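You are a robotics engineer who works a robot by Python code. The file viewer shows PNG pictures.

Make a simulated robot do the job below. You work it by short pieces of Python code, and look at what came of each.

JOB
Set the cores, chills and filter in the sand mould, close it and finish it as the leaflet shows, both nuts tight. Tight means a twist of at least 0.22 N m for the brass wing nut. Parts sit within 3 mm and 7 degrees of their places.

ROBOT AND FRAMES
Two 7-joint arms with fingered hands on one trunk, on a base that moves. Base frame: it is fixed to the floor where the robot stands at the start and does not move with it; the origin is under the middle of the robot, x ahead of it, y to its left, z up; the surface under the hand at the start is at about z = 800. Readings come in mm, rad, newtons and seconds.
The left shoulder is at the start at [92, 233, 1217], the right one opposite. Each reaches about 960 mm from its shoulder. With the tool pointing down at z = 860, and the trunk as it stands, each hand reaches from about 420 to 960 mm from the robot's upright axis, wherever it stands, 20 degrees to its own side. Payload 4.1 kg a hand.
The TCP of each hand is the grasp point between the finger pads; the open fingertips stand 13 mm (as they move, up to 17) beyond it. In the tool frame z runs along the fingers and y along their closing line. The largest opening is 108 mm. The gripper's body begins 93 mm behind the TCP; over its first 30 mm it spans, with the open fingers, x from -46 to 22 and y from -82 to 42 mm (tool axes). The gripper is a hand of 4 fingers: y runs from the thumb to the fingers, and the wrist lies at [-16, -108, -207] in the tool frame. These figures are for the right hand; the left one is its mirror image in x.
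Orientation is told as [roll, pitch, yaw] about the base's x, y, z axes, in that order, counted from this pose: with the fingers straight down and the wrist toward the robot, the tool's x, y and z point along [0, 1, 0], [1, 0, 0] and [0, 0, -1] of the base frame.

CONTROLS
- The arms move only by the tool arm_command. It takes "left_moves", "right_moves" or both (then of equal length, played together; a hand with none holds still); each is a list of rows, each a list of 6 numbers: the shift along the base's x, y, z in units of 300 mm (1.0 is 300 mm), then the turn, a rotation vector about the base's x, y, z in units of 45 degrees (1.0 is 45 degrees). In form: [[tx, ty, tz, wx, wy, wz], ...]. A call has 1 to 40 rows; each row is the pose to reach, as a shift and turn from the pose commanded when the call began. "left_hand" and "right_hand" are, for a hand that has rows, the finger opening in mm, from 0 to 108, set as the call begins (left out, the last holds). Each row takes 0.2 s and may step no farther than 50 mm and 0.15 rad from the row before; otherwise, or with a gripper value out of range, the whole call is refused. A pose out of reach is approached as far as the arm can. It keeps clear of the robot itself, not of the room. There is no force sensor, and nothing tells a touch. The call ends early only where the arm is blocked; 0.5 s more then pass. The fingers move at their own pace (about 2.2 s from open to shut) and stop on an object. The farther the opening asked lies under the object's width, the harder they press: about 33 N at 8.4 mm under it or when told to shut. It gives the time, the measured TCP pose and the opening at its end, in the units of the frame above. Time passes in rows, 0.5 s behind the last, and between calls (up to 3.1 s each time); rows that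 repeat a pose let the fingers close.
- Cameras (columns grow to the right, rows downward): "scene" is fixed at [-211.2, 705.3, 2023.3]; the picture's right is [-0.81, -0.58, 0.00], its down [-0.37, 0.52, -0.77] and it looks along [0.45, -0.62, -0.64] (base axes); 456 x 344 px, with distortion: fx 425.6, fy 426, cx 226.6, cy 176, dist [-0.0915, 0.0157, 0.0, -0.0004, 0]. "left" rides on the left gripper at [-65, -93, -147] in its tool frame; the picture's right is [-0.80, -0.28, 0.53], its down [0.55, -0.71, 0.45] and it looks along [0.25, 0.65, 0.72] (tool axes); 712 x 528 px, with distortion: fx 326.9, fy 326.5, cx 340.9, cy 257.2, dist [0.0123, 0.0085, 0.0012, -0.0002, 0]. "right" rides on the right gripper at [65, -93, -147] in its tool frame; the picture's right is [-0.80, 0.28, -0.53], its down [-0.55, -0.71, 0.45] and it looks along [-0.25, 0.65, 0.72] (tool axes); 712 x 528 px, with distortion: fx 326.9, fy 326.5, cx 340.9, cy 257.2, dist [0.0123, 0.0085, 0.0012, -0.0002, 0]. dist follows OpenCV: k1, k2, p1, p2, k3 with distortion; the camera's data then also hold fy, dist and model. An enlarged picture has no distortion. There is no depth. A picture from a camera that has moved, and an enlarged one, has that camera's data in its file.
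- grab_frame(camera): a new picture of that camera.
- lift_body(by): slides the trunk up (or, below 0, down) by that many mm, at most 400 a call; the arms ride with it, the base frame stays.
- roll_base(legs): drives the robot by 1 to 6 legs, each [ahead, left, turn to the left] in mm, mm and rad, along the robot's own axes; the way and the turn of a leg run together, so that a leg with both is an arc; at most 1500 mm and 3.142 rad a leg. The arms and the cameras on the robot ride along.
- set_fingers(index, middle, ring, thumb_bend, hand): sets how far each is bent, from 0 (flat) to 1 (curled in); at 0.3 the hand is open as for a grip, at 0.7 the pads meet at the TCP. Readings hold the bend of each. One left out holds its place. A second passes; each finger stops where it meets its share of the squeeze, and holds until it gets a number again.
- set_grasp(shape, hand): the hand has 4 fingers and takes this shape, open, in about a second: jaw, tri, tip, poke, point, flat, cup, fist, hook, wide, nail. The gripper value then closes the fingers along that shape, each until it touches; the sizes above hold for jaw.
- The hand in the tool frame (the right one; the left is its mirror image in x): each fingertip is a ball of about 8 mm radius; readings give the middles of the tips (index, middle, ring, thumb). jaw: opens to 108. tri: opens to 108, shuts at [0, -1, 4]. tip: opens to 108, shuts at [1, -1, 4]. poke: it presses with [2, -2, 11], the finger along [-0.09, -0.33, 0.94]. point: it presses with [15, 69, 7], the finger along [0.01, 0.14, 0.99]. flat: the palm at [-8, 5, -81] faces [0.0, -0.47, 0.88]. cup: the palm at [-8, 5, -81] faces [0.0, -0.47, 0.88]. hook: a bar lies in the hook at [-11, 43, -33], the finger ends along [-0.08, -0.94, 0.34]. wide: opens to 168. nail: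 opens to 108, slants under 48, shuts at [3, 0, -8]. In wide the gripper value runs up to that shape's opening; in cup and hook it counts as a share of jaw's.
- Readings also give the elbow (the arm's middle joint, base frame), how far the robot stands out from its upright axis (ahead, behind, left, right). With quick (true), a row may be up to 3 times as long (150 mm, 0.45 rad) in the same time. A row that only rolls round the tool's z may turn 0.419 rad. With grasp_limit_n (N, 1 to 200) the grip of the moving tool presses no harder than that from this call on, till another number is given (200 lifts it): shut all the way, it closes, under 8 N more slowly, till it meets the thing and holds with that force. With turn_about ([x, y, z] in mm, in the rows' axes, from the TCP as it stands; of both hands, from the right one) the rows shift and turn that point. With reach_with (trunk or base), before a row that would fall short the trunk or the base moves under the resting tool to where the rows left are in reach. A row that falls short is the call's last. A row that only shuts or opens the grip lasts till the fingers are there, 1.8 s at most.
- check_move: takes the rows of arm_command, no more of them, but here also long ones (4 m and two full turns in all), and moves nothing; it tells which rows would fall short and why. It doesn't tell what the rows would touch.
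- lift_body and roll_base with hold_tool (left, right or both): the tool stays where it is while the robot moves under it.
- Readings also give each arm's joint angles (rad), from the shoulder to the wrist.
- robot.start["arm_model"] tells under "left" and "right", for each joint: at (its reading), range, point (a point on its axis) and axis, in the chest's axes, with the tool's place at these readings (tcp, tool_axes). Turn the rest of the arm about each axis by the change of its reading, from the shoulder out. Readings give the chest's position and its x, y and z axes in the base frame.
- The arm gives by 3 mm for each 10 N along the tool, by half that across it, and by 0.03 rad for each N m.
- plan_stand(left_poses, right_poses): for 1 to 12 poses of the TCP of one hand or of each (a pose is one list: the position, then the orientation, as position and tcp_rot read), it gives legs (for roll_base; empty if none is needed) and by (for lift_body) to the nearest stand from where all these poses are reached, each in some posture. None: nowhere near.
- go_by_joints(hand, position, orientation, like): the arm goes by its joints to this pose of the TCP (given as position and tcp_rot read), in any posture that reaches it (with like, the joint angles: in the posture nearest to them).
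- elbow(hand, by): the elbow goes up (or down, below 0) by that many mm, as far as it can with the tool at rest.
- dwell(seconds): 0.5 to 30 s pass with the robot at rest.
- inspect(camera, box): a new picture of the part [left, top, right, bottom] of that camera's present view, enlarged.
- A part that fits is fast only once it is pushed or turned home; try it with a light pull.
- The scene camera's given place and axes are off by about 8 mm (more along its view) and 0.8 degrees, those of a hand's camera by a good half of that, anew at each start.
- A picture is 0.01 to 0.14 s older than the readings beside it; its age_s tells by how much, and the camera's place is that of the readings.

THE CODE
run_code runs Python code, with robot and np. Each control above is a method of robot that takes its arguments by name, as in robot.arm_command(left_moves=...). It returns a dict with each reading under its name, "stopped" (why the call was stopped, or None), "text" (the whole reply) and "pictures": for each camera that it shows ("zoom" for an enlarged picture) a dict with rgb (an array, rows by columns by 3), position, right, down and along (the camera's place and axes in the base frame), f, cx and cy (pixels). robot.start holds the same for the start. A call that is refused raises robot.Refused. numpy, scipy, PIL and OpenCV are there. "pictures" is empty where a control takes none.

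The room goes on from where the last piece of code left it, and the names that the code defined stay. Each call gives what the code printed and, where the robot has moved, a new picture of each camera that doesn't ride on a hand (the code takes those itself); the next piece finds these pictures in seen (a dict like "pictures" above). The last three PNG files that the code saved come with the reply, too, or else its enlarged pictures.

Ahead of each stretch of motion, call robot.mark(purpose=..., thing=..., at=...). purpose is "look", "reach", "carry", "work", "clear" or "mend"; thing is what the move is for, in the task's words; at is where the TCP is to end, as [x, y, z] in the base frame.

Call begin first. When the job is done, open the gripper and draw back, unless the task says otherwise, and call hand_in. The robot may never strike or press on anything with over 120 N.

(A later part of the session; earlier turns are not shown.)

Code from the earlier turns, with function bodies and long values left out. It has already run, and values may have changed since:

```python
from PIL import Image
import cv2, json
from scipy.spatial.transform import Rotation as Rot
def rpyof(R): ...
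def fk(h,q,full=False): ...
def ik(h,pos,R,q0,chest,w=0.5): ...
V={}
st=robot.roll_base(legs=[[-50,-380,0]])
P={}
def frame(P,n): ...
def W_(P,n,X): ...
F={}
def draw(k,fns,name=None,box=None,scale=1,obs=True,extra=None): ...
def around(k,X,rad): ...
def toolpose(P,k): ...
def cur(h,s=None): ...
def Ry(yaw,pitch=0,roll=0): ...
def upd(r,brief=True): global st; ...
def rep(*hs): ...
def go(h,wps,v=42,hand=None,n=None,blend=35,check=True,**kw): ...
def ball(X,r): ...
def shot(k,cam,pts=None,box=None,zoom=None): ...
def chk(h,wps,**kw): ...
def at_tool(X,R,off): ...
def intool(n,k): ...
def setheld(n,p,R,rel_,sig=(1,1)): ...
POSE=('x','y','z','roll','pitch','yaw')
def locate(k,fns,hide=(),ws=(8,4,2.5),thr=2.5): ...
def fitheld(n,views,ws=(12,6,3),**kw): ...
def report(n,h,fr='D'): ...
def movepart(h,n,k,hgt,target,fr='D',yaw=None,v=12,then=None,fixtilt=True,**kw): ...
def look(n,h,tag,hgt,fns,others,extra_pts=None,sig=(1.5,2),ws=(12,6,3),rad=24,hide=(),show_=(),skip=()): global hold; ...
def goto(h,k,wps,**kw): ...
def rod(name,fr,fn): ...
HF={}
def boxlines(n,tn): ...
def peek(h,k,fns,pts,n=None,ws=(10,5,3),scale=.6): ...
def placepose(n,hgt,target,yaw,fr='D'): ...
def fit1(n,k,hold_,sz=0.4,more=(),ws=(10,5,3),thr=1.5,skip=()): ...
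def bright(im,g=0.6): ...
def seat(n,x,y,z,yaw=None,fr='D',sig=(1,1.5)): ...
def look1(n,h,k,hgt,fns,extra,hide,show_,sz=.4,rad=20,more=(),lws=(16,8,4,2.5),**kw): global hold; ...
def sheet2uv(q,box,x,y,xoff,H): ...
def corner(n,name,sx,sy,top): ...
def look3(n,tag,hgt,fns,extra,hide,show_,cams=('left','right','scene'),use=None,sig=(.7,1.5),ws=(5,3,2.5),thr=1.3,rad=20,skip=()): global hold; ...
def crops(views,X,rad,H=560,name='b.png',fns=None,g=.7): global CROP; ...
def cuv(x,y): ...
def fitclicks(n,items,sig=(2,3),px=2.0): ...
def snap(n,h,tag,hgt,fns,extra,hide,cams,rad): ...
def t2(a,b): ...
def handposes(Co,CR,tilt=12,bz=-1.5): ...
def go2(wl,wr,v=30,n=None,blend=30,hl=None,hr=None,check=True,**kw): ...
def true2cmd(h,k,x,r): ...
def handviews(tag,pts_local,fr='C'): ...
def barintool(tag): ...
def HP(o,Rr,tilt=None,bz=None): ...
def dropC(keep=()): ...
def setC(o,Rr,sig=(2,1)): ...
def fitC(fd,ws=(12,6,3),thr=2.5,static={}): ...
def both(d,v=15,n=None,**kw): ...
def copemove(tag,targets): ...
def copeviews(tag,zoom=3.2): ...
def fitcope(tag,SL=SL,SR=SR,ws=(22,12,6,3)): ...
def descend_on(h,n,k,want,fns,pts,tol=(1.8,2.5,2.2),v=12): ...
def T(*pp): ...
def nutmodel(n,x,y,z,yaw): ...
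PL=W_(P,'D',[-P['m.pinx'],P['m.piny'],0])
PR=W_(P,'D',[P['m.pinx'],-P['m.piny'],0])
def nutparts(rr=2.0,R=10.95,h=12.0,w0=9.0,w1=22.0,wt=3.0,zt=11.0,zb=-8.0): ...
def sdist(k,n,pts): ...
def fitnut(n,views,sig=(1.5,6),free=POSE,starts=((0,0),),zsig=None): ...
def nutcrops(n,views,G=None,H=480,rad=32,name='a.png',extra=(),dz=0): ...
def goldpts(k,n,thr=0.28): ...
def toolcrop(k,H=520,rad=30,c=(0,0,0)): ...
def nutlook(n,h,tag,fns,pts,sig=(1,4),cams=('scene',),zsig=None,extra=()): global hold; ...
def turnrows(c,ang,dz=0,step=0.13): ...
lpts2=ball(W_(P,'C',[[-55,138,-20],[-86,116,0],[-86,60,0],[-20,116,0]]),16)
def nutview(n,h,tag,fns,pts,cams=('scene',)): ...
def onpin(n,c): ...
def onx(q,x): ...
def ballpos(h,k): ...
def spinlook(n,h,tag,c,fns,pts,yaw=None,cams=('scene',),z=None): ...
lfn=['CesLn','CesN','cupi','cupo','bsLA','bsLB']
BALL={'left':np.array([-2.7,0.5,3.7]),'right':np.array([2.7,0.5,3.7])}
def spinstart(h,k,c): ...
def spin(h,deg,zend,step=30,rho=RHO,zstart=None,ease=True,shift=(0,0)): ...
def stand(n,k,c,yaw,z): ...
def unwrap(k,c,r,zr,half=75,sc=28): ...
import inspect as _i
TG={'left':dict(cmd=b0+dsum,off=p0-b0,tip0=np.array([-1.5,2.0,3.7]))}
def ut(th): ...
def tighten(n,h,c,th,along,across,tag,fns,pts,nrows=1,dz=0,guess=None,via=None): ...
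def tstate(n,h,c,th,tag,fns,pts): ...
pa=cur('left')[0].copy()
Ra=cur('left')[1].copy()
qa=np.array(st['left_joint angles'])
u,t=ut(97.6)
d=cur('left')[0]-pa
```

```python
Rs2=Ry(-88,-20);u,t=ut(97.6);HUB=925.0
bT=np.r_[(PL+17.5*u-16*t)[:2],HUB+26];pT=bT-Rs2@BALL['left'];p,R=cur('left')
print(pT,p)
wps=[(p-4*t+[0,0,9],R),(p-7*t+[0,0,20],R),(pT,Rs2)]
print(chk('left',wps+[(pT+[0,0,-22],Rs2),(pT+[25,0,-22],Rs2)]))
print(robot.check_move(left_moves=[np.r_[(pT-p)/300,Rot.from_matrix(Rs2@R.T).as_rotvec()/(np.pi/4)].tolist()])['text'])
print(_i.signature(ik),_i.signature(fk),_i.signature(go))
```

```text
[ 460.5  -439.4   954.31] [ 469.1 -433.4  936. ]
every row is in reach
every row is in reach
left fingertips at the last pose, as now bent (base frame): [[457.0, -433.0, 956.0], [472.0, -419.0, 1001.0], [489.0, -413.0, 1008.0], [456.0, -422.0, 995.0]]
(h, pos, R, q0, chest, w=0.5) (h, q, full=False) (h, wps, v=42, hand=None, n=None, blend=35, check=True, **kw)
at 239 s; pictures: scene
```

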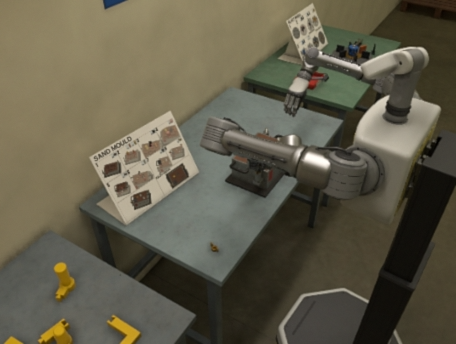

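```python
robot.mark(purpose='reach',thing='left wing nut: side of the finger to the wing',at=pT.tolist())
go('left',wps,v=25,blend=8)
upd(robot.set_fingers(index=0.69,hand='left'));print(st['left_fingertips'],st['left_bend'],st['left_joint angles'],st['left_elbow'],cur('left')[0])
shot('l99','left',pts=np.vstack([ball(PL+[0,0,62],45),lpts2]),zoom=4);locate('l99',lfn,ws=(10,5,3))
p_,R_=toolpose(P,'l99');b=p_+R_@np.array(st['left_fingertips'][0])-PL;print('ball along %.1f across %.1f above hub %.1f'%(b@u,b@t,b[2]+PL[2]-HUB))
draw('l99',lfn,'a.png',scale=1)
shot('r99','right',pts=ball(PL+[0,0,80],70),zoom=5)
Image.fromarray(bright(V['r99']['rgb'],.7)).save('c.png')
```

```text
left joints allow a turn about the tool's z of: [6.283, -2.793]
[[-9.2, 7.6, 4.4], [9.8, -4.3, -51.3], [27.2, -6.5, -59.0], [-5.9, -4.1, -44.3]] [0.7, 0.93, 0.95, 1.0] [1.143, 0.764, -1.588, 1.682, -0.813, 0.293, 1.93] [362.1, 34.6, 1214.0] [ 463.  -439.8  954.8]
l99 edges 125 med 0.59 [ 0.41 -0.34 -0.69] [ 0.74 -0.03 -1.35]
ball along 8.3 across -20.5 above hub 27.7
at 244 s; pictures: scene, a.png, c.png
```

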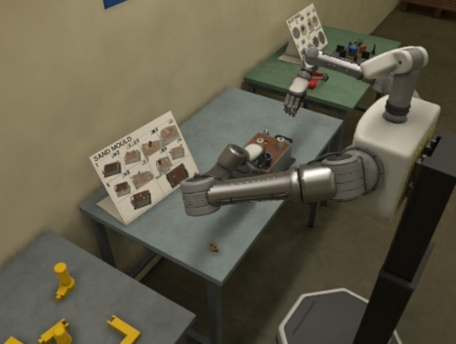

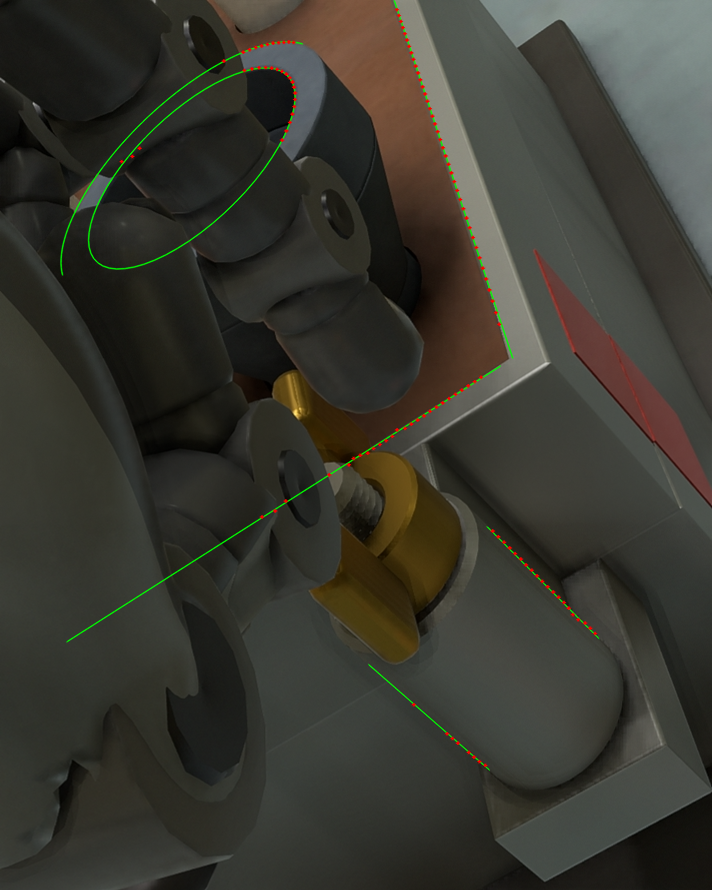

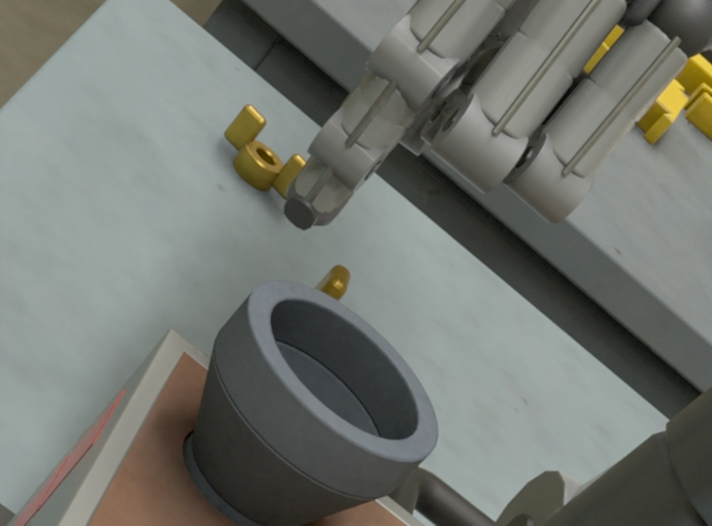

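```python
BALL['left']=np.array(st['left_fingertips'][0]);zb=HUB+5-PL[2]
def wp_(al,ac,z): return al*u+ac*t+np.array([0,0,z])
p,R=cur('left');W1=[wp_(16.5,-19,zb+10),wp_(18,-17,zb),wp_(18,-13,zb)]
robot.mark(purpose='reach',thing='left wing nut: side of the finger to the wing',at=(p+W1[-1]-b).tolist())
upd(robot.arm_command(left_moves=[np.r_[(x-b)/300,0,0,0].tolist() for x in W1]))
print('moved',cur('left')[0]-p,'asked',W1[-1]-b,st['left_fingertips'][0])
lpts3=np.vstack([lpts2,ball(PL+[0,0,62],40)])
vs=spinlook('n1','left','100',PL,lfn,lpts3,yaw=97.6,z=925.6)
b1=ballpos('left',vs[0])-PL;print('ball along %.1f across %.1f above hub %.1f'%(b1@u,b1@t,b1[2]+PL[2]-HUB))
```

```text
left joints allow a turn about the tool's z of: [5.061, -2.793]
moved [  6.4   9.3 -23.2] asked [  6.16  10.58 -22.68] [-8.5, 9.0, 3.9]
l100 edges 125 med 1.6 [-0.04  0.19  0.4 ] [ 0.53 -1.07 -3.45]
n1 outline fit 113.3 {'l100': 0.28, 's100': 0.12}
base above drag 43.66 wing angle 99.7 | ball rho 22.6 phi 133.8 above hub 4.7 trails by 34.2
ball along 18.2 across -13.4 above hub 7.9
at 245 s; pictures: scene, a.png
```

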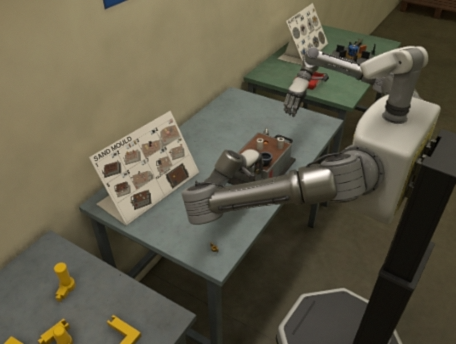

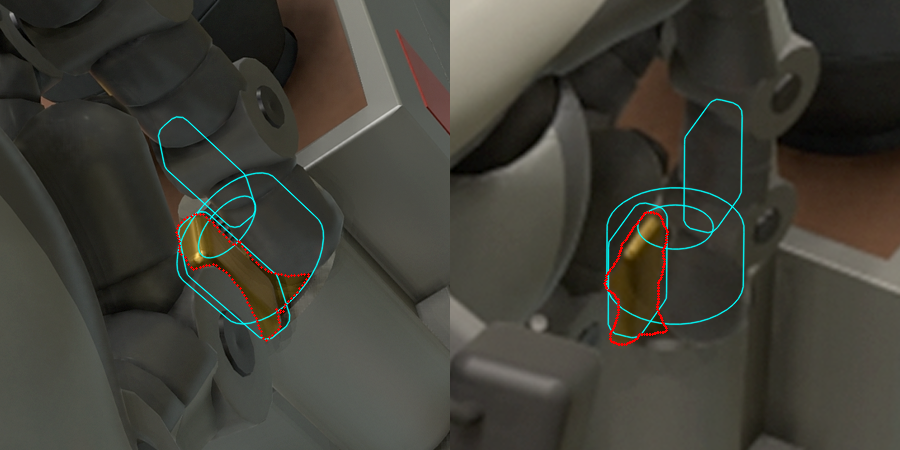

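```python
b1=np.r_[b1[:2],zb];p1=cur('left')[0].copy();R1=cur('left')[1].copy()
TG['left']=dict(cmd=b1.copy(),off=p1-b1,tip0=np.array(st['left_fingertips'][0]))
def push(h,c,n,tgt,tag,nrows=2,cams=None):
    g=TG[h];tgt=np.r_[tgt[:2],g['cmd'][2]] if len(tgt)==2 else tgt;d=tgt-g['cmd']
    if np.linalg.norm(d)>.01: upd(robot.arm_command(**{h+'_moves':[np.r_[d*(i+1)/nrows/300,0,0,0].tolist() for i in range(nrows)]}))
    g['cmd']=tgt;lag=g['off']+tgt-cur(h)[0];fl=cur(h)[1]@(np.array(st[h+'_fingertips'][0])-g['tip0']);bb=tgt-lag+fl
    th=np.degrees(np.arctan2(bb[1],bb[0])-np.arcsin(11/np.hypot(*bb[:2])));u,t=ut(th)
    print('wing by finger %.1f | ball along %.1f | arm lag along %.1f across %.1f z %.1f | finger flex across %.1f along %.1f z %.1f'%(th,bb@u,lag@u,lag@t,lag[2],-fl@t,-fl@u,fl[2]),st['stopped'],st[h+'_fingertips'][0],np.round(rpyof(cur(h)[1]),3))
    ims=[]
    for cam in (cams or (h,'scene')):
        shot(cam[0]+tag,cam,pts=ball(c+[0,0,58],34),zoom=5.5);im=bright(V[cam[0]+tag]['rgb'],.6);ims.append(cv2.resize(im,(int(im.shape[1]*480/im.shape[0]),480)))
    Image.fromarray(np.hstack(ims)).save('a.png');return th
u,t=ut(92);tg=(b1+9*t)[:2]
robot.mark(purpose='work',thing='left wing nut: tighten',at=(p1+9*t).tolist())
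th=push('left',PL,'n1',tg,'101',nrows=3)
```

```text
left joints allow a turn about the tool's z of: [5.061, -2.793]
wing by finger 90.6 | ball along 17.3 | arm lag along -0.6 across 4.5 z 0.7 | finger flex across 0.0 along 0.0 z 0.0 None [-8.5, 9.0, 3.9] [-0.01 -0.36 -1.54]
at 246 s; pictures: scene, a.png
```

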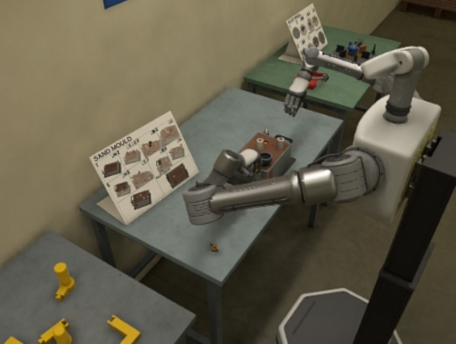

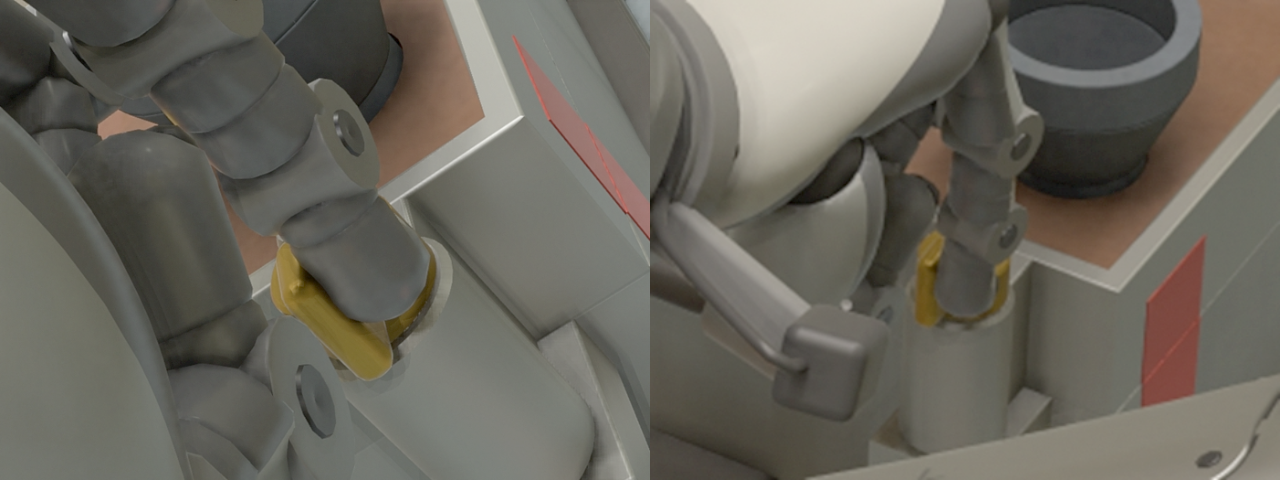

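```python
u,t=ut(89)
th=push('left',PL,'n1',(TG['left']['cmd']+2.5*t)[:2],'102',nrows=1)
for k in ('s96','s100','s101','s102'):
    onpin('n1',PL);P['n1.z']=925.9;g=goldpts(k,'n1');sc=[]
    for y in np.arange(75,110,1.):
        P['n1.yaw']=y;sc.append((round(float(np.mean(np.clip(sdist(k,'n1',g),0,3))),3),y))
    print(k,sorted(sc)[:3])
P['n1.yaw']=th;nutcrops('n1',['s100','s101','s102'],None,H=450,rad=30,name='b.png')
```

```text
left joints allow a turn about the tool's z of: [6.283, -2.793]
wing by finger 81.7 | ball along 15.8 | arm lag along 1.0 across 4.8 z -0.9 | finger flex across -0.3 along -1.0 z 0.1 None [-8.0, 8.2, 3.5] [-0.01 -0.36 -1.54]
s96 [(0.053, np.float64(97.0)), (0.055, np.float64(96.0)), (0.061, np.float64(95.0))]
s100 [(0.002, np.float64(102.0)), (0.003, np.float64(101.0)), (0.005, np.float64(100.0))]
s101 [(0.068, np.float64(95.0)), (0.071, np.float64(96.0)), (0.074, np.float64(94.0))]
s102 [(0.053, np.float64(93.0)), (0.053, np.float64(94.0)), (0.057, np.float64(92.0))]
at 246 s; pictures: scene, a.png, b.png
```

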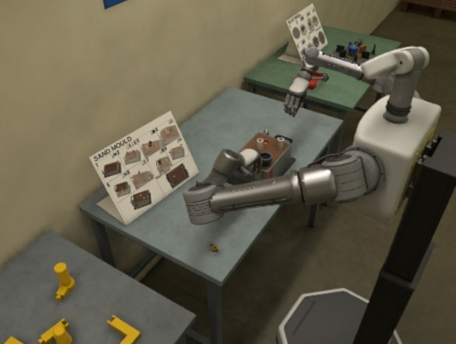

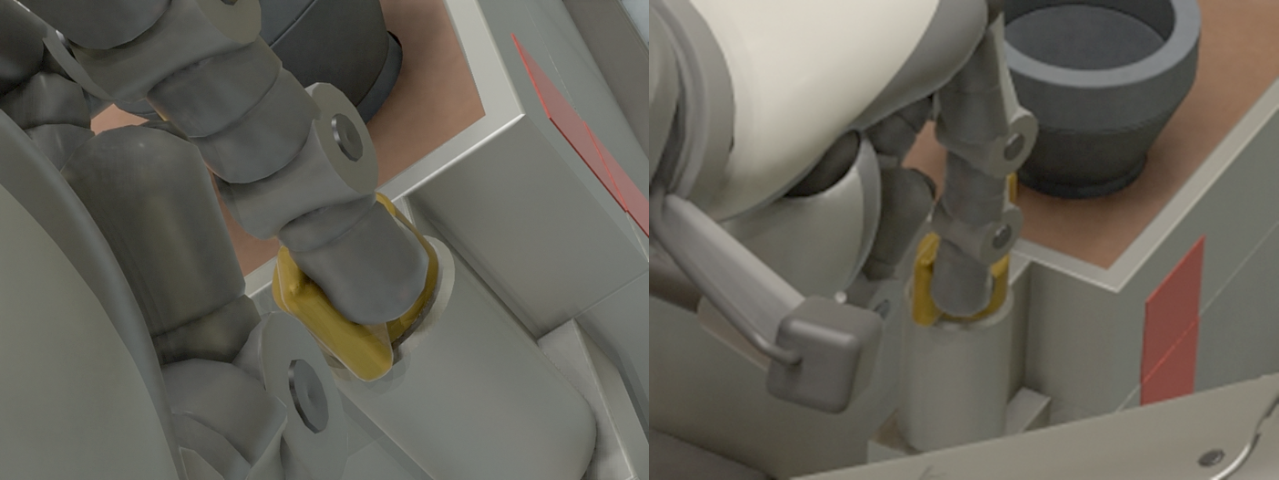

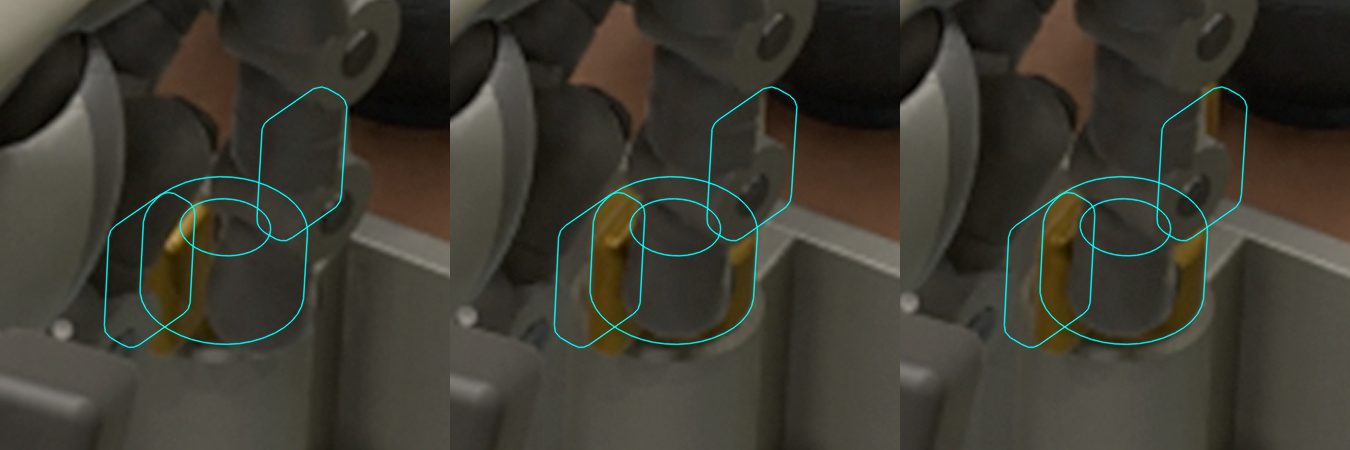

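```python
p,R=cur('left');u,t=ut(93)
robot.mark(purpose='clear',thing='left wing nut',at=(p-14*t+[0,8,50]).tolist())
upd(robot.arm_command(left_moves=[np.r_[d/300,0,0,0].tolist() for d in (-7*t,-12*t+[0,1,4],-14*t+[0,3,22],-14*t+[0,8,50])]))
vs=spinlook('n1','left','103',PL,lfn,lpts3,yaw=93,z=925.6)
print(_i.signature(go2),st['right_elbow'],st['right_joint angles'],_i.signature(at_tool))
Rn2=Ry(76.3,0);n2=np.array([P['n2.x'],P['n2.y'],P['n2.z']])
print(chk('right',[(np.array([470,-400,1030.]),Ry(85,-8)),(n2+[0,-15,90],Rn2),(n2,Rn2)]))
print(chk('left',[(np.array([440,-300,1040.]),Ry(-75,-20)),(np.array([360,130,1040.]),Ry(-35,-15))]))
for yw in (100,76,45,15,-15):
    print(yw,chk('right',[(PR+[0,0,130],Ry(76,-2)),(PR+[0,0,58],Ry(yw,-2))]),'|',chk('right',[(PR+[0,0,130],Ry(76,0)),(PR+[0,0,58],Ry(yw,0))]))
```

```text
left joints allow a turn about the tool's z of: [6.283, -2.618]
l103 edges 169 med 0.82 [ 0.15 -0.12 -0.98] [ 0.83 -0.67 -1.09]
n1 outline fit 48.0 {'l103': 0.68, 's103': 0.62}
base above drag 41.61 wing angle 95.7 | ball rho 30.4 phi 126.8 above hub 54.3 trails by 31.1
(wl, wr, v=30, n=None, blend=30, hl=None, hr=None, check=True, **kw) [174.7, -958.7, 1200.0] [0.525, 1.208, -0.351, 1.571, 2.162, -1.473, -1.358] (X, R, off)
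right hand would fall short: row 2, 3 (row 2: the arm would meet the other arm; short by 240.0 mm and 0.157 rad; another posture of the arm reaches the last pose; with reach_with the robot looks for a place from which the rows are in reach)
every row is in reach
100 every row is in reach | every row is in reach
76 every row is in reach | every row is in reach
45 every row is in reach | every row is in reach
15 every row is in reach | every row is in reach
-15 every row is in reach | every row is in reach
at 248 s; pictures: scene, a.png
```

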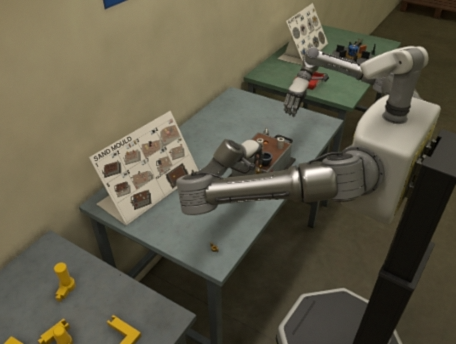

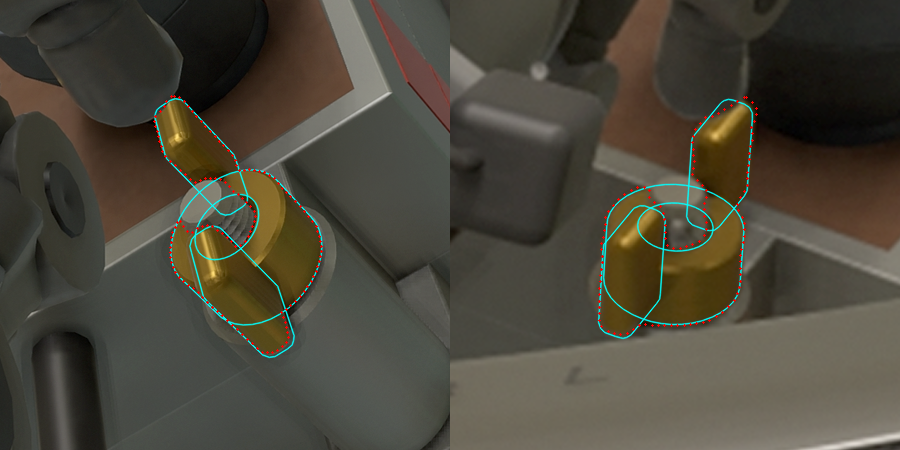

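```python
cmd=9*ut(92)[1]+2.5*ut(89)[1]-14*ut(93)[1]+np.array([0,8,50]);print('free: commanded',cmd,'read',cur('left')[0]-p1,'lag',p1+cmd-cur('left')[0],st['left_fingertips'][0])
for k in ('l100','l101','l102','l103'):
    print(k,V[k]['state']['left_position'],V[k]['state']['left_joint angles'])
for k in ('l101','l102'):
    locate(k,lfn,ws=(10,5,3))
for k in ('l100','l101','l102','l103'): print(k,toolpose(P,k)[0])
import itertools
ims=[]
for k in ('s96','s100','s101','s102','s103'):
    b=around(k,PL+[0,8,56],22);im=V[k]['rgb'][int(b[1]):int(b[3]),int(b[0]):int(b[2])];ims.append(cv2.resize(bright(im,.6),(380,380),interpolation=cv2.INTER_CUBIC))
Image.fromarray(np.hstack(ims)).save('a.png')
```

```text
free: commanded [-2.49  7.54 50.  ] read [-2.1  8.4 51.5] lag [-0.39 -0.86 -1.5 ] [-7.5, 8.1, 4.6]
l100 [469.4, -430.5, 931.6] [1.077, 0.757, -1.555, 1.635, -0.801, 0.33, 1.855]
l101 [473.9, -429.6, 930.9] [1.072, 0.749, -1.541, 1.609, -0.789, 0.354, 1.838]
l102 [476.0, -430.5, 932.5] [1.072, 0.744, -1.539, 1.602, -0.785, 0.361, 1.836]
l103 [467.3, -422.1, 983.1] [1.178, 0.831, -1.581, 1.733, -0.791, 0.319, 1.939]
l101 edges 49 med 2.92 [ 0.02 -0.44 -0.5 ] [ 0.42  0.21 -1.15]
l102 edges 79 med 0.88 [-0.08 -0.96 -0.82] [-0.02  0.37 -0.28]
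l100 [ 469.29 -431.19  934.34]
l101 [ 475.24 -431.37  931.69]
l102 [ 475.73 -432.4   932.19]
l103 [ 466.7  -423.17  981.96]
at 248 s; pictures: a.png
```

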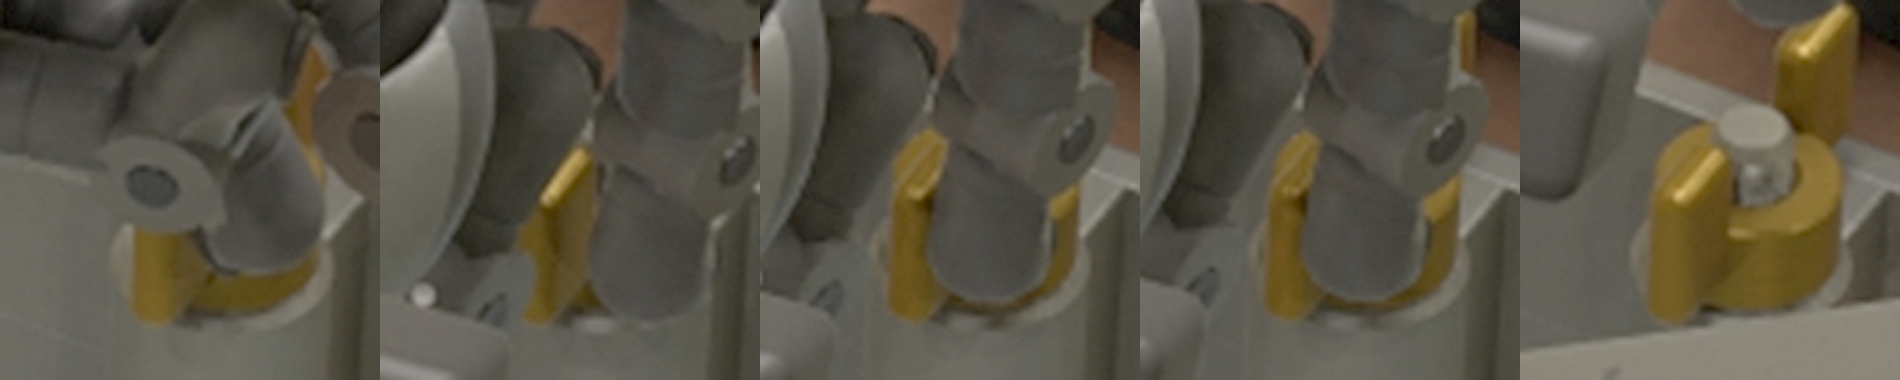

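```python
robot.mark(purpose='reach',thing='second wing nut',at=(n2+[0,-10,70]).tolist())
upd(robot.set_grasp(shape='tri',hand='right'))
wl=[(np.array([445,-330,1050.]),Ry(-80,-20)),(np.array([350,170,1060.]),Ry(-30,-15))]
wr=[(np.array([490,-640,1040.]),Ry(92,-12)),(np.array([455,-300,1020.]),Ry(80,-4)),(n2+[0,-10,70],Rn2)]
try:
    go2(wl,wr,v=42,hr=38)
except Exception as e: print('ERR',e)
for h in ('left','right'): print(h,cur(h)[0],rpyof(cur(h)[1]),st[h+'_elbow'],st[h+'_joint angles'])
print(st['stopped'],st['right_fingertips'],st['right_gripper_width'])
```

```text
left joints allow a turn about the tool's z of: [6.283, -0.349]|right joints allow a turn about the tool's z of: [0.873, -1.222]
left [ 350.2  170.5 1058.9] [-0.   -0.26 -0.53] [29.7, 184.4, 1510.1] [0.058, 2.22, -1.124, 2.15, 1.019, 0.578, 0.405]
right [ 437.5 -112.7  880.9] [-0.   -0.    1.34] [323.0, -550.2, 1064.4] [0.909, 0.017, -1.232, 1.522, 0.717, -1.04, 0.225]
None [[8.4, 25.4, 4.3], [-9.7, 27.4, 3.7], [-26.9, -6.6, -59.7], [-2.1, -27.4, 3.0]] 37.2
at 254 s; pictures: scene
```

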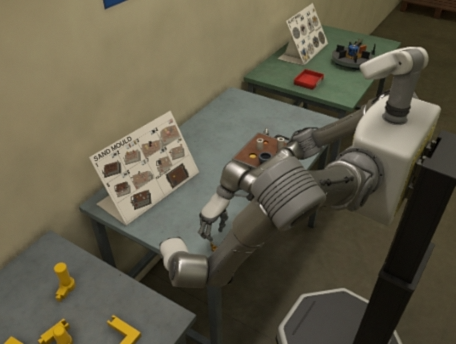

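```python
X=n2+[0,0,-3]
shot('r110','right',pts=ball(X,60),zoom=4.5);shot('s110','scene',pts=ball(X,50),zoom=5.5);shot('l110','left',pts=ball(X,50),zoom=5.5)
old={a:P['n2.'+a] for a in POSE}
for vs in (['s110'],['l110'],['r110']):
    for a in POSE:P['n2.'+a]=old[a]
    try:
        G=fitnut('n2',vs,sig=(3,3),free=('x','y','yaw'));print(vs,[round(float(P['n2.'+a]),1) for a in POSE])
    except Exception as e: print(vs,e)
print('in tool',intool('n2','r110')[0],toolpose(P,'r110')[0])
nutcrops('n2',['r110','s110','l110'],G,H=480,rad=34,dz=-3)
```

```text
n2 outline fit 7.9 {'s110': 0.73}
['s110'] [436.4, -104.0, 812.3, 0.0, 0.0, -15.0]
n2 outline fit 12.6 {'l110': 0.81}
['l110'] [437.3, -105.1, 812.3, 0.0, 0.0, -14.5]
n2 outline fit 15.1 {'r110': 0.74}
['r110'] [435.2, -104.2, 812.3, 0.0, 0.0, -13.6]
in tool [ 4.02  7.78 66.65] [ 437.15 -112.76  878.95]
at 254 s; pictures: a.png
```

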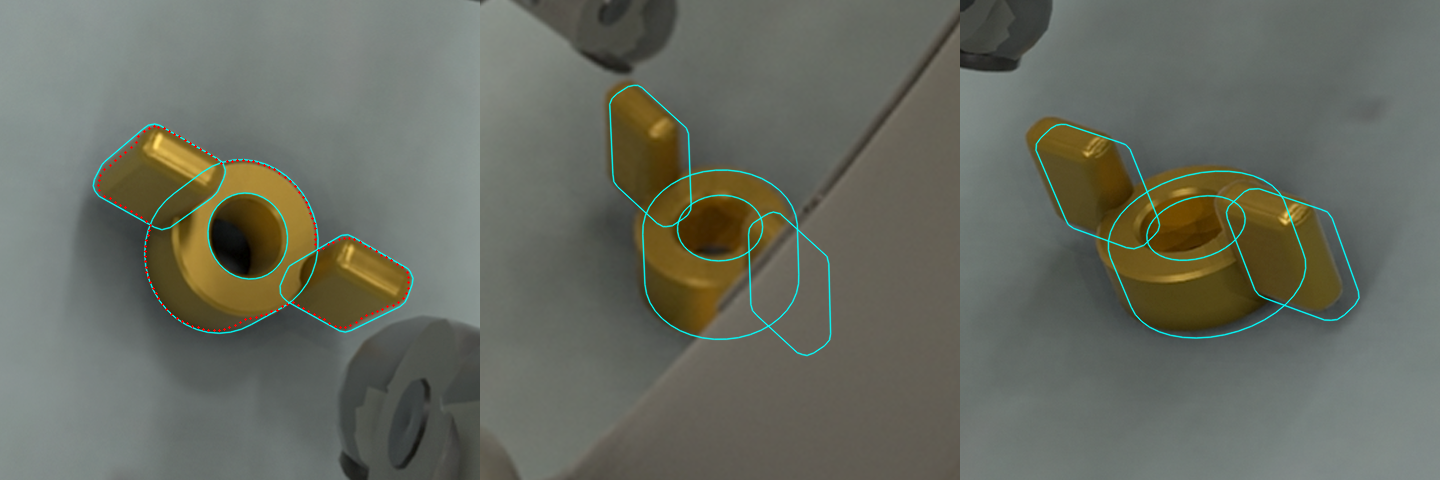

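```python
pt_,Rt=toolpose(P,'r110');o=frame(P,'n2')[0];Rn2=Ry(90+P['n2.yaw'],0)
tg=o-Rn2@np.array([-0.6,-0.5,5.0])
robot.mark(purpose='reach',thing='second wing nut',at=tg.tolist())
goto('right','r110',[(tg+[0,0,28],Rn2),(tg,Rn2)],v=22,blend=10)
shot('r111','right',pts=ball(X,45),zoom=5);shot('l111','left',pts=ball(X,50),zoom=5.5);shot('s111','scene',pts=ball(X,50),zoom=5.5)
G=fitnut('n2',['r111'],sig=(3,3),free=('x','y','yaw'));print([round(float(P['n2.'+a]),1) for a in POSE])
it=intool('n2','r111');print('in tool',it[0],np.degrees(np.arctan2(it[1][1,0],it[1][0,0])),toolpose(P,'r111')[0],cur('right')[0],st['right_fingertips'],st['right_elbow'])
nutcrops('n2',['r111','s111','l111'],G,H=520,rad=42,dz=-3)
```

```text
right joints allow a turn about the tool's z of: [0.698, -1.047]
n2 outline fit 21.1 {'r111': 0.74}
[436.6, -103.0, 812.3, 0.0, 0.0, -14.5]
in tool [-2.62  1.33  8.23] -179.01690530611518 [ 433.75 -103.65  820.54] [ 433.9 -103.8  819.3] [[8.4, 25.4, 4.3], [-9.7, 27.4, 3.7], [-26.9, -6.6, -59.7], [-2.1, -27.4, 3.0]] [315.1, -541.4, 1056.9]
at 255 s; pictures: scene, a.png
```

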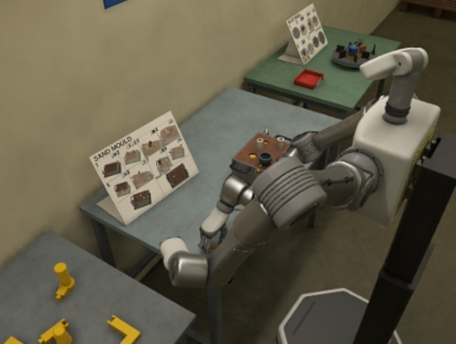

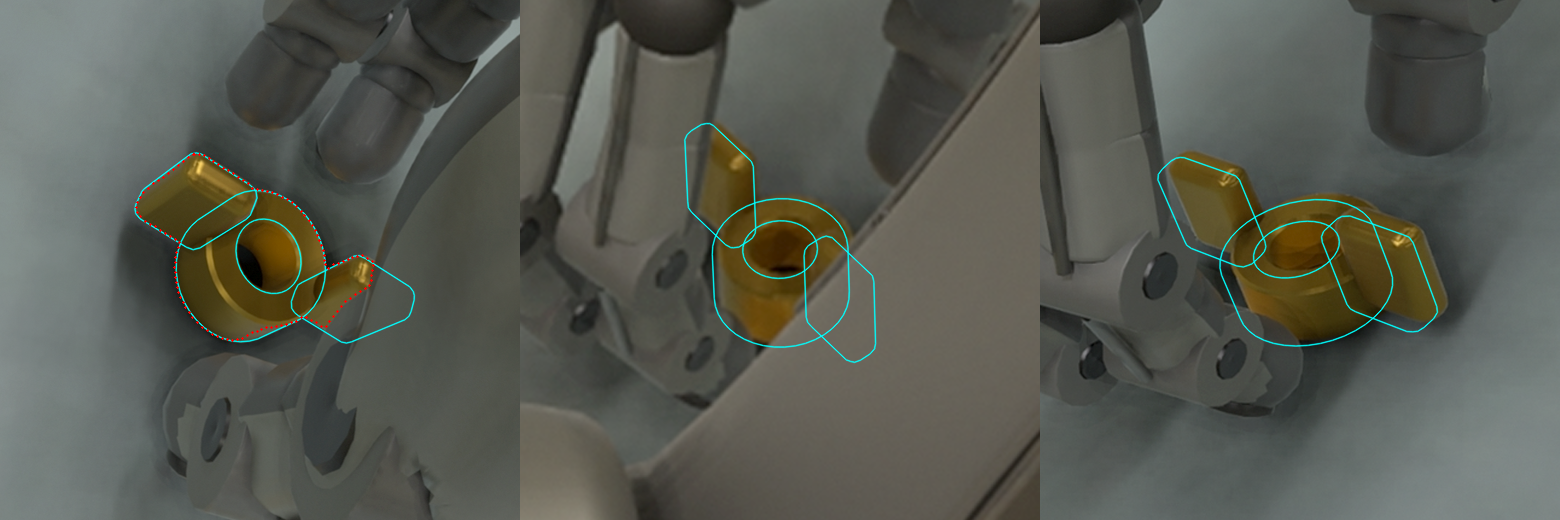

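```python
G=fitnut('n2',['r111'],sig=(3,3),free=('x','y','z','yaw'),zsig=1.5);it=intool('n2','r111');print('in tool with free z',it[0])
p,R=cur('right');d=R@(it[0]-np.array([-0.6,-0.4,0.8]));print(d)
assert -10<d[2]<-5
upd(robot.arm_command(right_moves=[np.r_[d*[1,1,.5]/300,0,0,0].tolist(),np.r_[d/300,0,0,0].tolist()]))
shot('r112','right',pts=ball(X,45),zoom=5)
G=fitnut('n2',['r112'],sig=(3,3),free=('x','y','z','yaw'),zsig=1.0);it=intool('n2','r112');print('in tool',it[0],cur('right')[0]-p,st['right_fingertips'])
nutcrops('n2',['r112'],G,H=520,rad=42,dz=-3)
```

```text
n2 outline fit 20.7 {'r111': 0.72}
in tool with free z [-2.42  1.06  7.73]
[ 2.12  1.   -6.93]
right joints allow a turn about the tool's z of: [0.698, -1.047]
n2 outline fit 21.0 {'r112': 0.7}
in tool [-0.43 -0.87  1.39] [ 2.8  0.7 -6.6] [[8.4, 25.4, 4.3], [-9.7, 27.4, 3.7], [-26.9, -6.6, -59.7], [-2.1, -27.4, 3.0]]
at 256 s; pictures: scene, a.png
```

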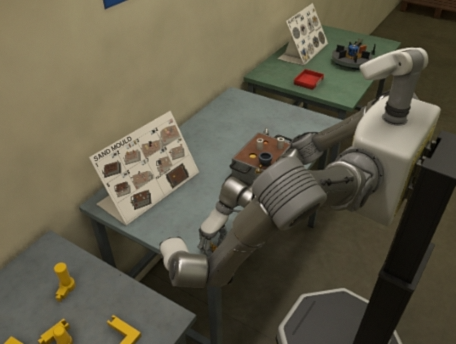

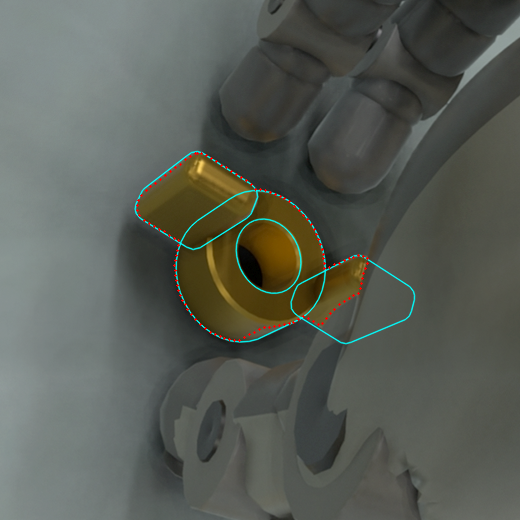

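```python
robot.mark(purpose='reach',thing='second wing nut: grip',at=(cur('right')[0]+[0,0,-1]).tolist())
upd(robot.arm_command(right_moves=[[0,0,-1/300,0,0,0]]*3,right_hand=16,grasp_limit_n=12))
print(st['right_gripper_width'],st['right_fingertips'])
shot('r113','right',pts=ball(X,45),zoom=5)
G=fitnut('n2',['r113'],sig=(1.5,2),zsig=.7);it=intool('n2','r113');print('in tool',it[0],[round(float(P['n2.'+a]),1) for a in POSE]);hold=it
nutcrops('n2',['r113'],G,H=520,rad=42,dz=-3)
```

```text
right joints allow a turn about the tool's z of: [0.698, -1.047]
22.0 [[8.3, 15.3, 3.8], [-9.3, 15.8, 3.8], [-26.7, -7.2, -59.7], [-2.0, -19.4, 1.8]]
n2 outline fit 30.5 {'r113': 0.69}
in tool [-0.45 -0.06 -0.01] [436.1, -104.1, 812.9, 0.7, 1.8, -13.4]
at 257 s; pictures: scene, a.png
```

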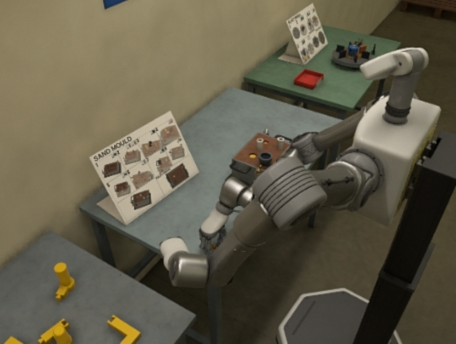

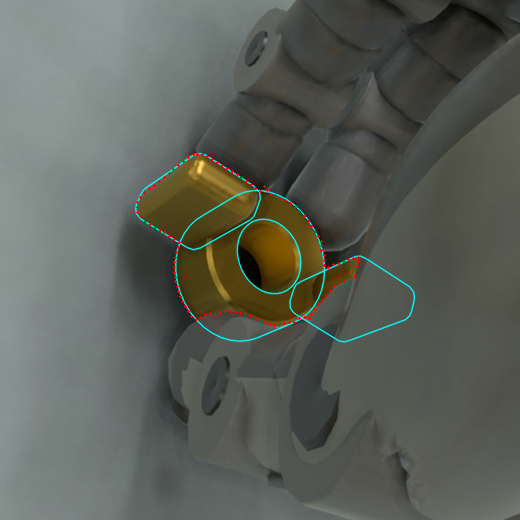

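```python
p,R=cur('right');Rp=Ry(48,0);tp=PR+[0,0,60+12.4+22]
wps=[(p+[0,0,16],R),(p+[0,-15,110],R),(np.array([470,-330,1015.]),Ry(72,0)),(np.array([585,-660,1015.]),Ry(52,0)),(tp+[0,0,25],Rp),(tp,Rp)]
print(chk('right',wps+[(tp+[0,0,-38],Rp),(tp+[0,0,-38],Ry(-25,0)),(tp+[0,0,10],Ry(-25,0)),(tp+[0,-15,0],Ry(80,-20)),(tp+[0,15,-30],Ry(80,-20))]))
robot.mark(purpose='carry',thing='second wing nut to the right pin',at=tp.tolist())
upd(robot.arm_command(right_moves=[[0,0,z/300,0,0,0] for z in (6,16,30)]))
print(st['right_gripper_width'],st['right_fingertips'])
X=cur('right')[0];shot('r114','right',pts=ball(X,40),zoom=5);setheld('n2',*toolpose(P,'r114'),hold)
G=fitnut('n2',['r114'],sig=(1.,3),zsig=.7);it=intool('n2','r114');print('in tool',it[0],[round(float(P['n2.'+a]),1) for a in POSE]);hold=it
nutcrops('n2',['r114'],G,H=520,rad=42,dz=-3)
```

```text
every row is in reach
right joints allow a turn about the tool's z of: [0.873, -1.047]
17.3 [[9.3, 14.0, 4.0], [-9.5, 15.0, 4.7], [-27.2, -5.6, -68.4], [0.2, -17.0, 2.9]]
n2 outline fit 33.1 {'r114': 0.64}
in tool [-0.4   0.28  0.33] [438.1, -102.6, 841.1, -0.2, 0.8, -15.0]
at 258 s; pictures: scene, a.png
```

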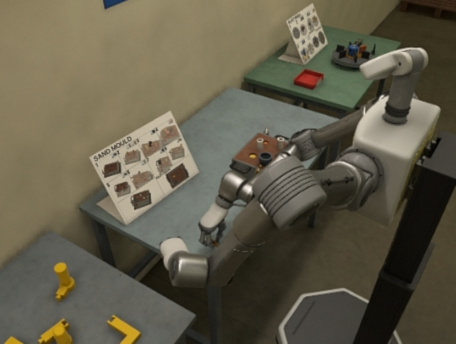

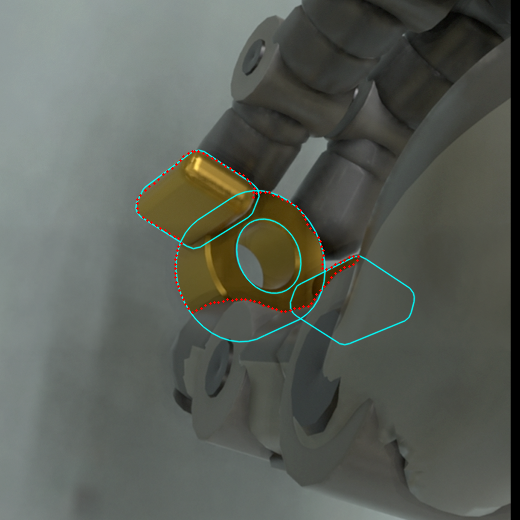

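```python
go('right',wps[1:],v=38)
print(cur('right')[0],rpyof(cur('right')[1]),st['right_gripper_width'],st['right_fingertips'],st['right_elbow'],st['right_joint angles'],st['stopped'])
print([f for f in F if f.startswith('C')],HF)
r=robot.grab_frame(camera='right');Image.fromarray(r['pictures']['right']['rgb']).save('b.png')
```

```text
right joints allow a turn about the tool's z of: [2.967, -2.793]
[ 603.  -725.7  969.7] [-0.01 -0.    0.83] 15.4 [[10.4, 13.9, 4.0], [-8.7, 13.2, 4.3], [-27.3, -8.0, -61.5], [-1.0, -18.9, 2.4]] [211.6, -936.0, 1193.2] [0.674, 1.143, -0.724, 1.754, 1.429, -0.932, -0.25] None
['CoFL', 'CsFL', 'CoFR', 'CsFR', 'CoNR', 'CsNR', 'CoNL', 'CsNL', 'CbNR', 'CbNL', 'CeoF', 'CesF', 'CeoR', 'CesR', 'CeoN', 'CesN', 'CeoL', 'CesL', 'CeoN2', 'CbN', 'CbL', 'CbR', 'CesLn', 'CesNl'] {'R': ['hbRA', 'hbRB', 'haRA', 'haRB', 'hcRA', 'hcRB'], 'L': ['hbLA', 'hbLB', 'haLA', 'haLB', 'hcLA', 'hcLB']}
at 263 s; pictures: scene, b.png
```

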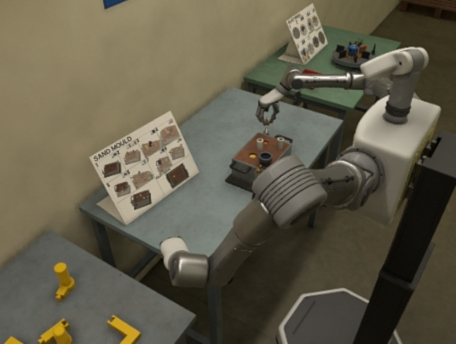

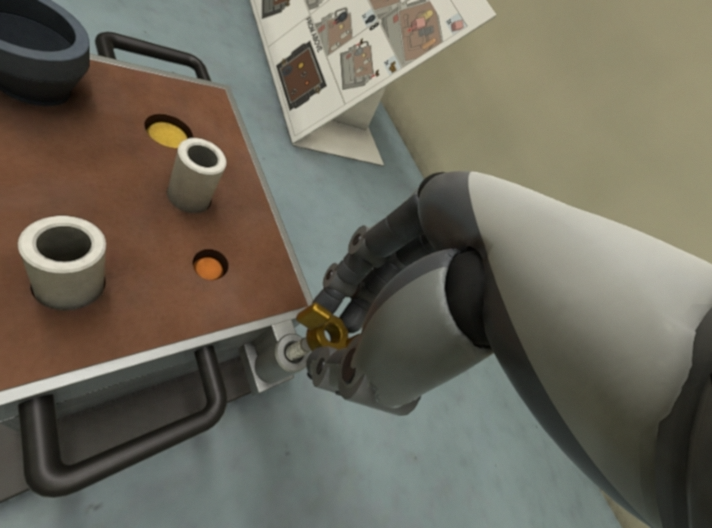

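```python
rfn=['CesR','CesF','bsRA','bsRB','bushoR','hoe']+HF['R']
rpts=np.vstack([ball(PR+[0,0,25],22),ball(W_(P,'C',[0,-125,0]),14),ball(np.array([570,-640,912.7]),18),ball(np.array([535,-735,900.]),15)])
nutlook('n2','right','115',rfn,rpts,sig=(1.2,4),zsig=.8)
draw('r115',rfn+['thrRA','thrRB','pintR','bushiR'],'b.png',scale=1.3)
o,Rn=frame(P,'n2');print('bottom - pin',o-Rn[:,2]*12.3-PR,[round(float(P['n2.'+a]),1) for a in POSE])
```

```text
r115 edges 303 med 1.44 [ 0.    1.02 -0.24] [0.85 0.21 1.74]
n2 outline fit 48.1 {'r115': 0.65, 's115': 0.41}
n2 top [  53.25 -139.97   93.85] bottom [  52.29 -139.63   81.89] tilt 1.35 4.7 yaw -47.38 sd [np.float64(0.15), np.float64(0.09), np.float64(0.2), np.float64(0.68), np.float64(0.55), np.float64(0.42)]
in tool [-0.64 -0.31  1.88]
bottom - pin [-2.58 -2.04 81.59] [602.4, -726.4, 966.4, 1.4, 4.7, -43.6]
at 263 s; pictures: a.png, b.png
```

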